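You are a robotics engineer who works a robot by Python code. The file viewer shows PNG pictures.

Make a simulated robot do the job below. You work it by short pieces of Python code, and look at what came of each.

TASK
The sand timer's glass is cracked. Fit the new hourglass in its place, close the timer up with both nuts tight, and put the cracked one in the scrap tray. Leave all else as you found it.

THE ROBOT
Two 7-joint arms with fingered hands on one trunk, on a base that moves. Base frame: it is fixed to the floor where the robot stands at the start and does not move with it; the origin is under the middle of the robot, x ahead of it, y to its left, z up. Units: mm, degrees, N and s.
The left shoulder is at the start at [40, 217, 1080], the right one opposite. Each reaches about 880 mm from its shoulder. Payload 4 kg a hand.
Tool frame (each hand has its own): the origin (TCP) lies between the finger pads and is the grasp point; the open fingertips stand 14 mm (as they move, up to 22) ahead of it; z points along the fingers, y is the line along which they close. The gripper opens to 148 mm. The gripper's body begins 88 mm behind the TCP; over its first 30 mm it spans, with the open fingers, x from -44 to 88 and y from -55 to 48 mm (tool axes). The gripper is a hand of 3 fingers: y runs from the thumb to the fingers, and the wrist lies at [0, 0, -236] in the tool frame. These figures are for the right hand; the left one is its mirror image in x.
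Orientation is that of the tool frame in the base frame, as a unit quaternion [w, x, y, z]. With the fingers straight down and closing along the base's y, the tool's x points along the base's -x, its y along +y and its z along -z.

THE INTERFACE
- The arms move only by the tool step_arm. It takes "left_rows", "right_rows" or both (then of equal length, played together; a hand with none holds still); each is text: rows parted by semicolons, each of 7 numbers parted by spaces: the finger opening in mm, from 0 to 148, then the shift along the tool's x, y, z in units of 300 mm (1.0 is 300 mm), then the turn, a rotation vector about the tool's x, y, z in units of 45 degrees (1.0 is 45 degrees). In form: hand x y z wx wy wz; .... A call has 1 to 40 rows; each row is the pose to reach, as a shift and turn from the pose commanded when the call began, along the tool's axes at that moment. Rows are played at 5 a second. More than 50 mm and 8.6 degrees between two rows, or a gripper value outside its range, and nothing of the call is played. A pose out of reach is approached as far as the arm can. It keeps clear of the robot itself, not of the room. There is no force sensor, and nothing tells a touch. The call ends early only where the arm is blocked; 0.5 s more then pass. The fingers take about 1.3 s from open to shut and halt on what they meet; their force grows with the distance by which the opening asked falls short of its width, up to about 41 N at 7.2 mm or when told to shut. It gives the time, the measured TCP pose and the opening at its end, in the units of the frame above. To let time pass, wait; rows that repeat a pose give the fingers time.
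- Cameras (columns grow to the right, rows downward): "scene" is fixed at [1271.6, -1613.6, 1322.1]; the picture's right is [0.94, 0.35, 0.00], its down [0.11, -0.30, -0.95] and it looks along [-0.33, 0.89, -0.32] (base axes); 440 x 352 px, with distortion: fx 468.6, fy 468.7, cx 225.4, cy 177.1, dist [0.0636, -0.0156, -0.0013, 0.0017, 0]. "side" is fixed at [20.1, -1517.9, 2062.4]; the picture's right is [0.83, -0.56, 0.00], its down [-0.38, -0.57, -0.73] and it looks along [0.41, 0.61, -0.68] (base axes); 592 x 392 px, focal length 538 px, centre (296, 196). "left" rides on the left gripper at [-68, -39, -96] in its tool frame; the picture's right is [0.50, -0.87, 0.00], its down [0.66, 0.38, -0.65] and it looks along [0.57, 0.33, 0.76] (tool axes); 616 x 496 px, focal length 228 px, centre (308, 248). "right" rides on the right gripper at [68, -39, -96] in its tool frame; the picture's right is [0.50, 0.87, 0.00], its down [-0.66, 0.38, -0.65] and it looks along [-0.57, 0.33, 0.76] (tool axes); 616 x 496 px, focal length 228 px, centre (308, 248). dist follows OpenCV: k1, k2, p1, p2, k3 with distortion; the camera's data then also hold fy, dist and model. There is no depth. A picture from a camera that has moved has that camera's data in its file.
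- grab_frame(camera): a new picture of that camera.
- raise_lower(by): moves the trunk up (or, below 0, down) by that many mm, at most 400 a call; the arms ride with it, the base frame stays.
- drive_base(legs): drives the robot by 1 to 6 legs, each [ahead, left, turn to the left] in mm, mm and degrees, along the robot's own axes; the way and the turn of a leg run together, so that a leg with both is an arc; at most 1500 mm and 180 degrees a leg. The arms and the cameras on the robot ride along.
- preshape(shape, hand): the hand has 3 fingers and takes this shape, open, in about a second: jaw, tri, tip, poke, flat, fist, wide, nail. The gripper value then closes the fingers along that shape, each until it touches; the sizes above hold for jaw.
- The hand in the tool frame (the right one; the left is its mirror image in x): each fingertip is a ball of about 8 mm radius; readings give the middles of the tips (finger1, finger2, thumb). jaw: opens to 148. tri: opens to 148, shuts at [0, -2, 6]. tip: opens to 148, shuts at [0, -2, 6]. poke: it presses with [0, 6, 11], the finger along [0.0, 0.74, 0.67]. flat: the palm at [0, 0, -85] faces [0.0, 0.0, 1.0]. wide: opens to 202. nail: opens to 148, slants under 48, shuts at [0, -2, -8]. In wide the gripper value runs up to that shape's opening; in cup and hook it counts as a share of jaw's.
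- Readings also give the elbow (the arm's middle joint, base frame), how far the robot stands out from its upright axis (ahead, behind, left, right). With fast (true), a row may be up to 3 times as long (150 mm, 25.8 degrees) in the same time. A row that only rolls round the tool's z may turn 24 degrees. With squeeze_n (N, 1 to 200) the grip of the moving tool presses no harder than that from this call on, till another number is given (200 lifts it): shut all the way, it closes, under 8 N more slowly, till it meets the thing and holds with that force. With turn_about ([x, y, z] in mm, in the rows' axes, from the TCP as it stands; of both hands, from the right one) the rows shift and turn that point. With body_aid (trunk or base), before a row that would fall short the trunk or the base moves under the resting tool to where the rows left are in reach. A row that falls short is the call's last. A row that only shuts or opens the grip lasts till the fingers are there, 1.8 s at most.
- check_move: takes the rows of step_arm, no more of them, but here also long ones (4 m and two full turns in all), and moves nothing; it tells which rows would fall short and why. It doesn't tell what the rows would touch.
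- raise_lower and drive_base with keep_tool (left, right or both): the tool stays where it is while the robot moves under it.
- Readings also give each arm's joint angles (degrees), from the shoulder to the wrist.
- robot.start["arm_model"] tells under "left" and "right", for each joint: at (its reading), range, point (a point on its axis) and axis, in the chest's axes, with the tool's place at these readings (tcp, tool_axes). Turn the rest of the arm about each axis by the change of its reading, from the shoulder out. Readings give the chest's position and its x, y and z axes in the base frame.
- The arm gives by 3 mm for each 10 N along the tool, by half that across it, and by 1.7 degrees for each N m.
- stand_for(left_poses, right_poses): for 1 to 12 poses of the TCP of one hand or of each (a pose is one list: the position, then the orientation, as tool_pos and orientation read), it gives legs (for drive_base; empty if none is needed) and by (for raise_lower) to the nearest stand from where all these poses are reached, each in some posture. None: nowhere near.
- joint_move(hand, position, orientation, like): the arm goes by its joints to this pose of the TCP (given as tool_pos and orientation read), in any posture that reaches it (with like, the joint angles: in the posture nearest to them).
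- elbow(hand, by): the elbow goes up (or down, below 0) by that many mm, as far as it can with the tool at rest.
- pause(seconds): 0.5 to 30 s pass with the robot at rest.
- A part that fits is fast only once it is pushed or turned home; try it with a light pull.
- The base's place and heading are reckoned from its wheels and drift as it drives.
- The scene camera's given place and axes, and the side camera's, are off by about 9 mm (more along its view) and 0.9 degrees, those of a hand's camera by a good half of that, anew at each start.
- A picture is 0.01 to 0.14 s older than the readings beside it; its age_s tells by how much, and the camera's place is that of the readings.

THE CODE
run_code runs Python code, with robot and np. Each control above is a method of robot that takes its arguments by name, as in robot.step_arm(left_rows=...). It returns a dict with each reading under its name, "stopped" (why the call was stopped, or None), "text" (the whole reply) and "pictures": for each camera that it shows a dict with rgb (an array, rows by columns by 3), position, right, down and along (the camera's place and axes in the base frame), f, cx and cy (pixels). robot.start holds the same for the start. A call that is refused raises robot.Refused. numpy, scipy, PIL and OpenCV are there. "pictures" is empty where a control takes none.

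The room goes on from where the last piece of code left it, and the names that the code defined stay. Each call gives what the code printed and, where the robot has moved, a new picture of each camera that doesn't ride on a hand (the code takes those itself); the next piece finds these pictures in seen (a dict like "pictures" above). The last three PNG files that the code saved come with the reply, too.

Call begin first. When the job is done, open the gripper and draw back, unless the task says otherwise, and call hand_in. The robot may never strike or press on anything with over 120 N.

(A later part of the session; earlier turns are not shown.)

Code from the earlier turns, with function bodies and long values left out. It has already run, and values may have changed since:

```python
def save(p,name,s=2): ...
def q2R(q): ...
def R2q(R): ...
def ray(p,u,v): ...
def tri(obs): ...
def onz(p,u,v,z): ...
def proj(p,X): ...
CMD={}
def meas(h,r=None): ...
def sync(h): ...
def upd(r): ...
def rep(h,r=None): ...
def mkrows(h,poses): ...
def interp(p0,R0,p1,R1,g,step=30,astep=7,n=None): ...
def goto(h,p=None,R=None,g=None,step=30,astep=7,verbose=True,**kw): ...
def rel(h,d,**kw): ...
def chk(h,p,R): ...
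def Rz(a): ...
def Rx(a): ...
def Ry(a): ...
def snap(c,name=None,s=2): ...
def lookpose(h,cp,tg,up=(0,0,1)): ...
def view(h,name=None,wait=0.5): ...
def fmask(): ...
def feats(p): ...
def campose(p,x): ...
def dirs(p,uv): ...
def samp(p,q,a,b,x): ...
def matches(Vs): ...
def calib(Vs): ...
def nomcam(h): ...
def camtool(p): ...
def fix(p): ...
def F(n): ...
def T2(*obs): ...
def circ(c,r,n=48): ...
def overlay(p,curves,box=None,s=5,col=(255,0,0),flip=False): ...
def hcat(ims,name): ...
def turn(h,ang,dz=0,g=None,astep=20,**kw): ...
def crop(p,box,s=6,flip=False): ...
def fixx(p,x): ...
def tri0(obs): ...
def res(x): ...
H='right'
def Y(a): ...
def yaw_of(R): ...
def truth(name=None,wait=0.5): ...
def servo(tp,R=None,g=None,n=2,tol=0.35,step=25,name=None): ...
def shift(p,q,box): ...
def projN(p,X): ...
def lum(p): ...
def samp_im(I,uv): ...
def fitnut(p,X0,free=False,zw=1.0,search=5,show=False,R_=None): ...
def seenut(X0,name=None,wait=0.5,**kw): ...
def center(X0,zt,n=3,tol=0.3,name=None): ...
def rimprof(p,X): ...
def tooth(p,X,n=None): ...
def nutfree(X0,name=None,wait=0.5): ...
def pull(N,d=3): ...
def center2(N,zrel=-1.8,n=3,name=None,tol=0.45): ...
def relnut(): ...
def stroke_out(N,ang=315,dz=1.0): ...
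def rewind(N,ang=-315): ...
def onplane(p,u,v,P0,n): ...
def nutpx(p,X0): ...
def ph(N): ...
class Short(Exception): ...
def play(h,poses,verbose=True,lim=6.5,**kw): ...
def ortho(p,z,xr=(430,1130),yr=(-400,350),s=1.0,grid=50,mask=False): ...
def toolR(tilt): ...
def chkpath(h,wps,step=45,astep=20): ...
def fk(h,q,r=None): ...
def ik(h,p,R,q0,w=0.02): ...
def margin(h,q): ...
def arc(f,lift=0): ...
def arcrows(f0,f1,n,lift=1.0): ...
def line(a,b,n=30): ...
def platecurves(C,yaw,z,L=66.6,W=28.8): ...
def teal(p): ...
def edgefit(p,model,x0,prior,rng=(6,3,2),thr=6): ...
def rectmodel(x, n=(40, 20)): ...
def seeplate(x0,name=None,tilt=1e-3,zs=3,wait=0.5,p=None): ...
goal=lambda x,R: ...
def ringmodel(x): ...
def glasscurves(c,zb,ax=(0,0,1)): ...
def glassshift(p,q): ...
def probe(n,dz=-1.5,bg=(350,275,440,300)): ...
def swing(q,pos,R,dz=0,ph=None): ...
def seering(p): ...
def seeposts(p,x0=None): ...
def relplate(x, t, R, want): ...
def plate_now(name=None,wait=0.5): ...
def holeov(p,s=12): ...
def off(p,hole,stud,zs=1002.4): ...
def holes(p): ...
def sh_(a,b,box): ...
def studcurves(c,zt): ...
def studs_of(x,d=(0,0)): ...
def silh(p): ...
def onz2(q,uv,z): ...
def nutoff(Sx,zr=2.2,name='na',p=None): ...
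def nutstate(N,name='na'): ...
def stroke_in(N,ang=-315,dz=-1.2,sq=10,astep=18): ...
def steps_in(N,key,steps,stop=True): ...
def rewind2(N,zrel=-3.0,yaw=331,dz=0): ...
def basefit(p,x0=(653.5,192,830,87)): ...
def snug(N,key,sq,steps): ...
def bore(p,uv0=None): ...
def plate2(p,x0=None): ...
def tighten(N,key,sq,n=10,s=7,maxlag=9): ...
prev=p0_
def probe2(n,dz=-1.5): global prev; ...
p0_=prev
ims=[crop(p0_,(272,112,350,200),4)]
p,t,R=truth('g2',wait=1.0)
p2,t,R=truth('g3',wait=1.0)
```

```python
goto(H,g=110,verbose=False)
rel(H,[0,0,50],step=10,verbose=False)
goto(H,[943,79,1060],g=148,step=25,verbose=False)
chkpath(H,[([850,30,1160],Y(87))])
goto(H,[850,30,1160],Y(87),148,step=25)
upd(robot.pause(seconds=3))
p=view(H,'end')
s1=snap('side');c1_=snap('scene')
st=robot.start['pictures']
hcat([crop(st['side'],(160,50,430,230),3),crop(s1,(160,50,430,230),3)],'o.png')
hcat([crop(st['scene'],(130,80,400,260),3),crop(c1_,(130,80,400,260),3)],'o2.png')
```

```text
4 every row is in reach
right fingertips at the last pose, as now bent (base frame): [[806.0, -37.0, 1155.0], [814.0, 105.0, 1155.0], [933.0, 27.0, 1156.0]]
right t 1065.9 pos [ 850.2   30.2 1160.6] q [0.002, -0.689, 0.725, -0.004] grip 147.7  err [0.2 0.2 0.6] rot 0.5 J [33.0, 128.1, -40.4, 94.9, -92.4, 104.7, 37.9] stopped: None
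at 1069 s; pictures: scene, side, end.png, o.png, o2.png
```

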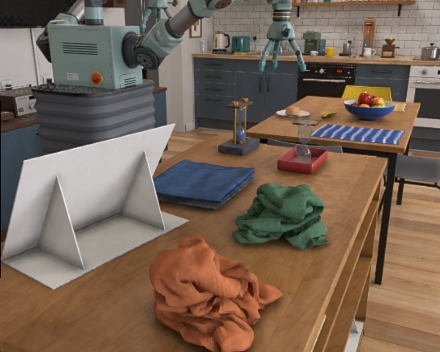

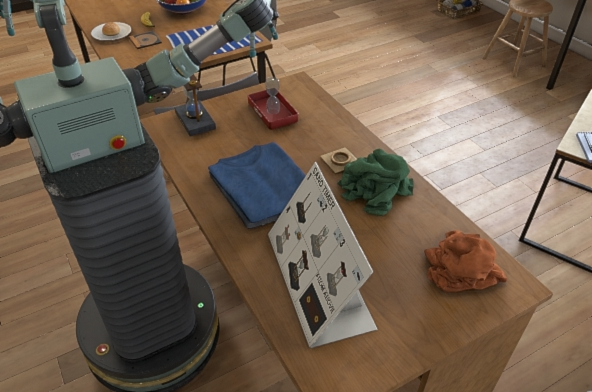

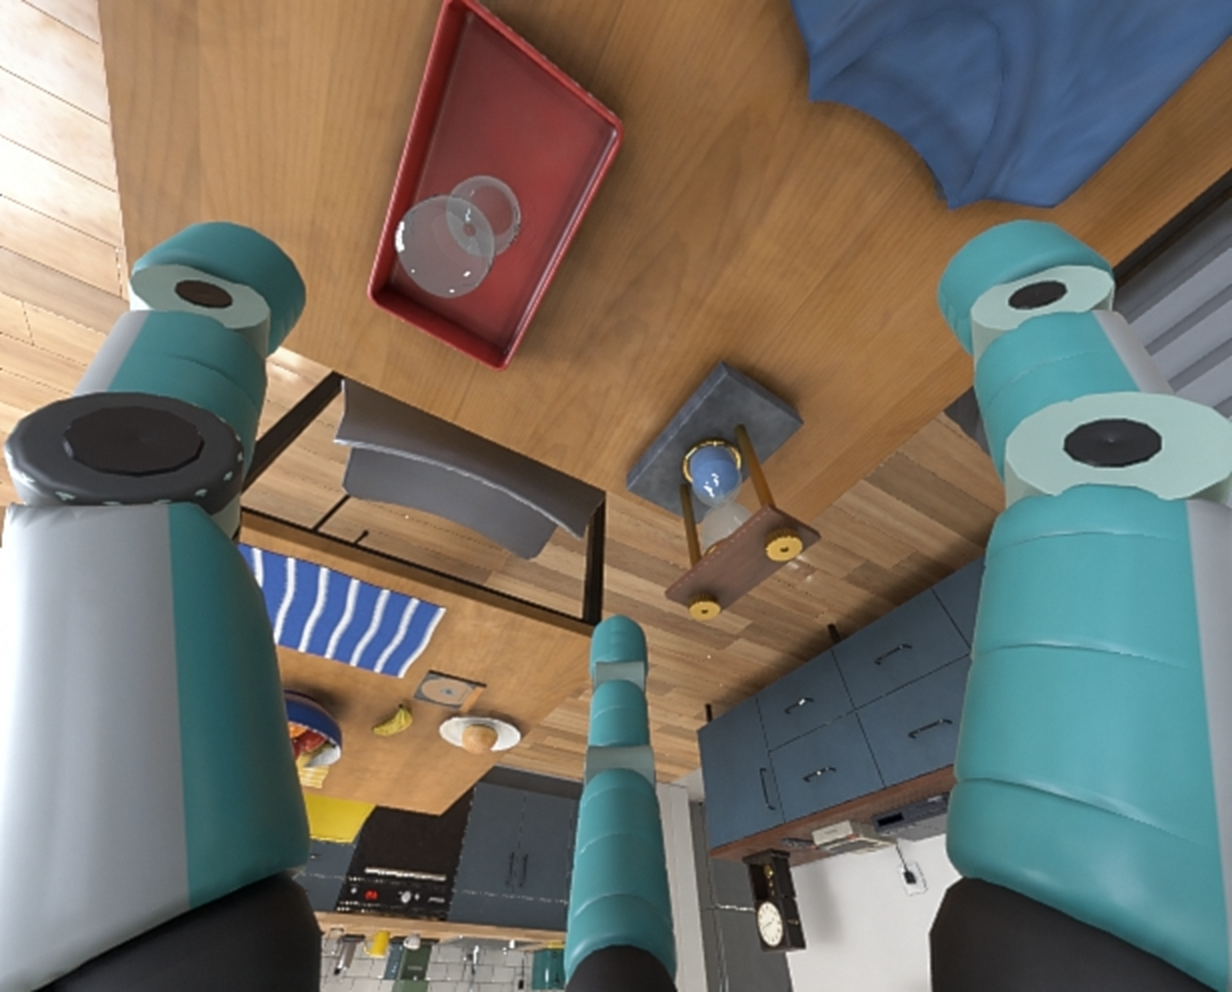

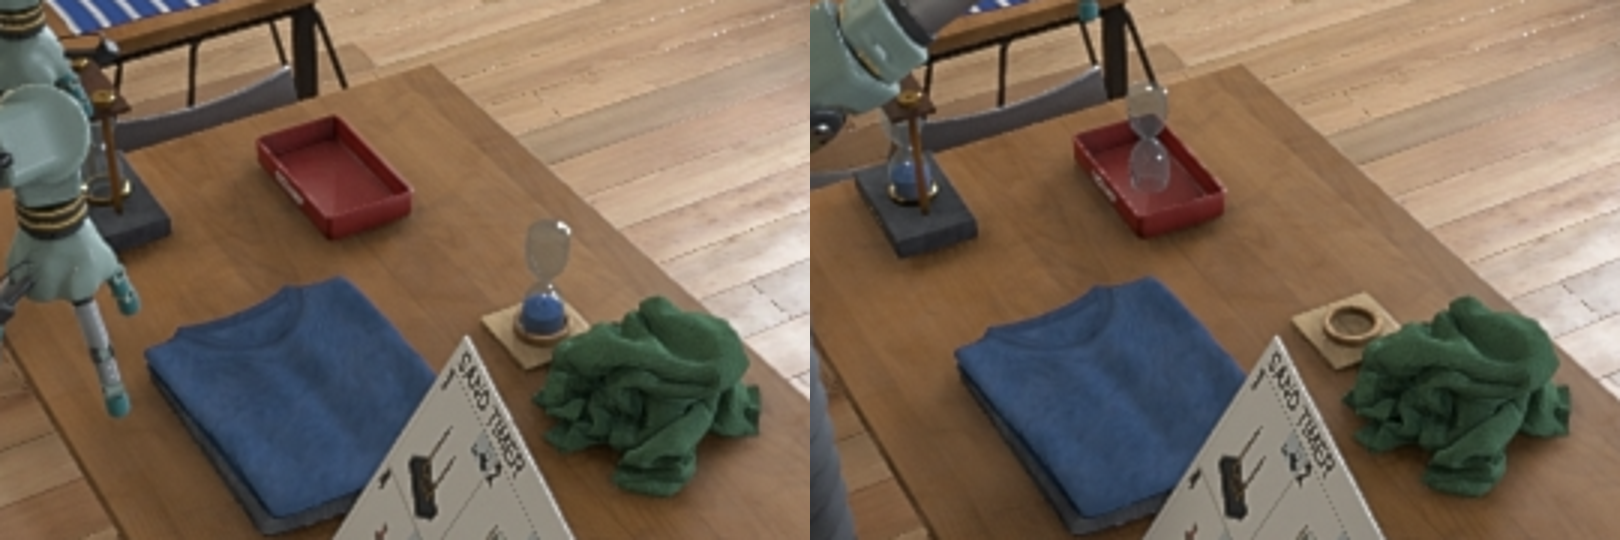

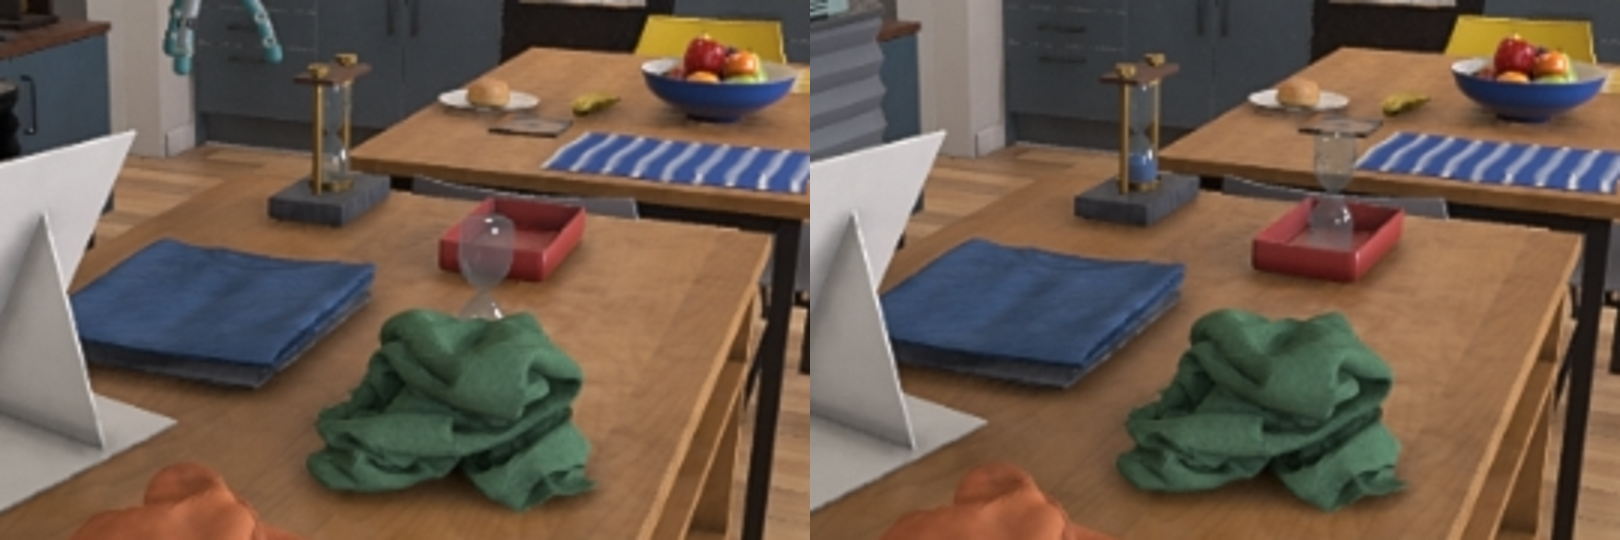

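Request:
hand_in()

```text
Handed in.
```

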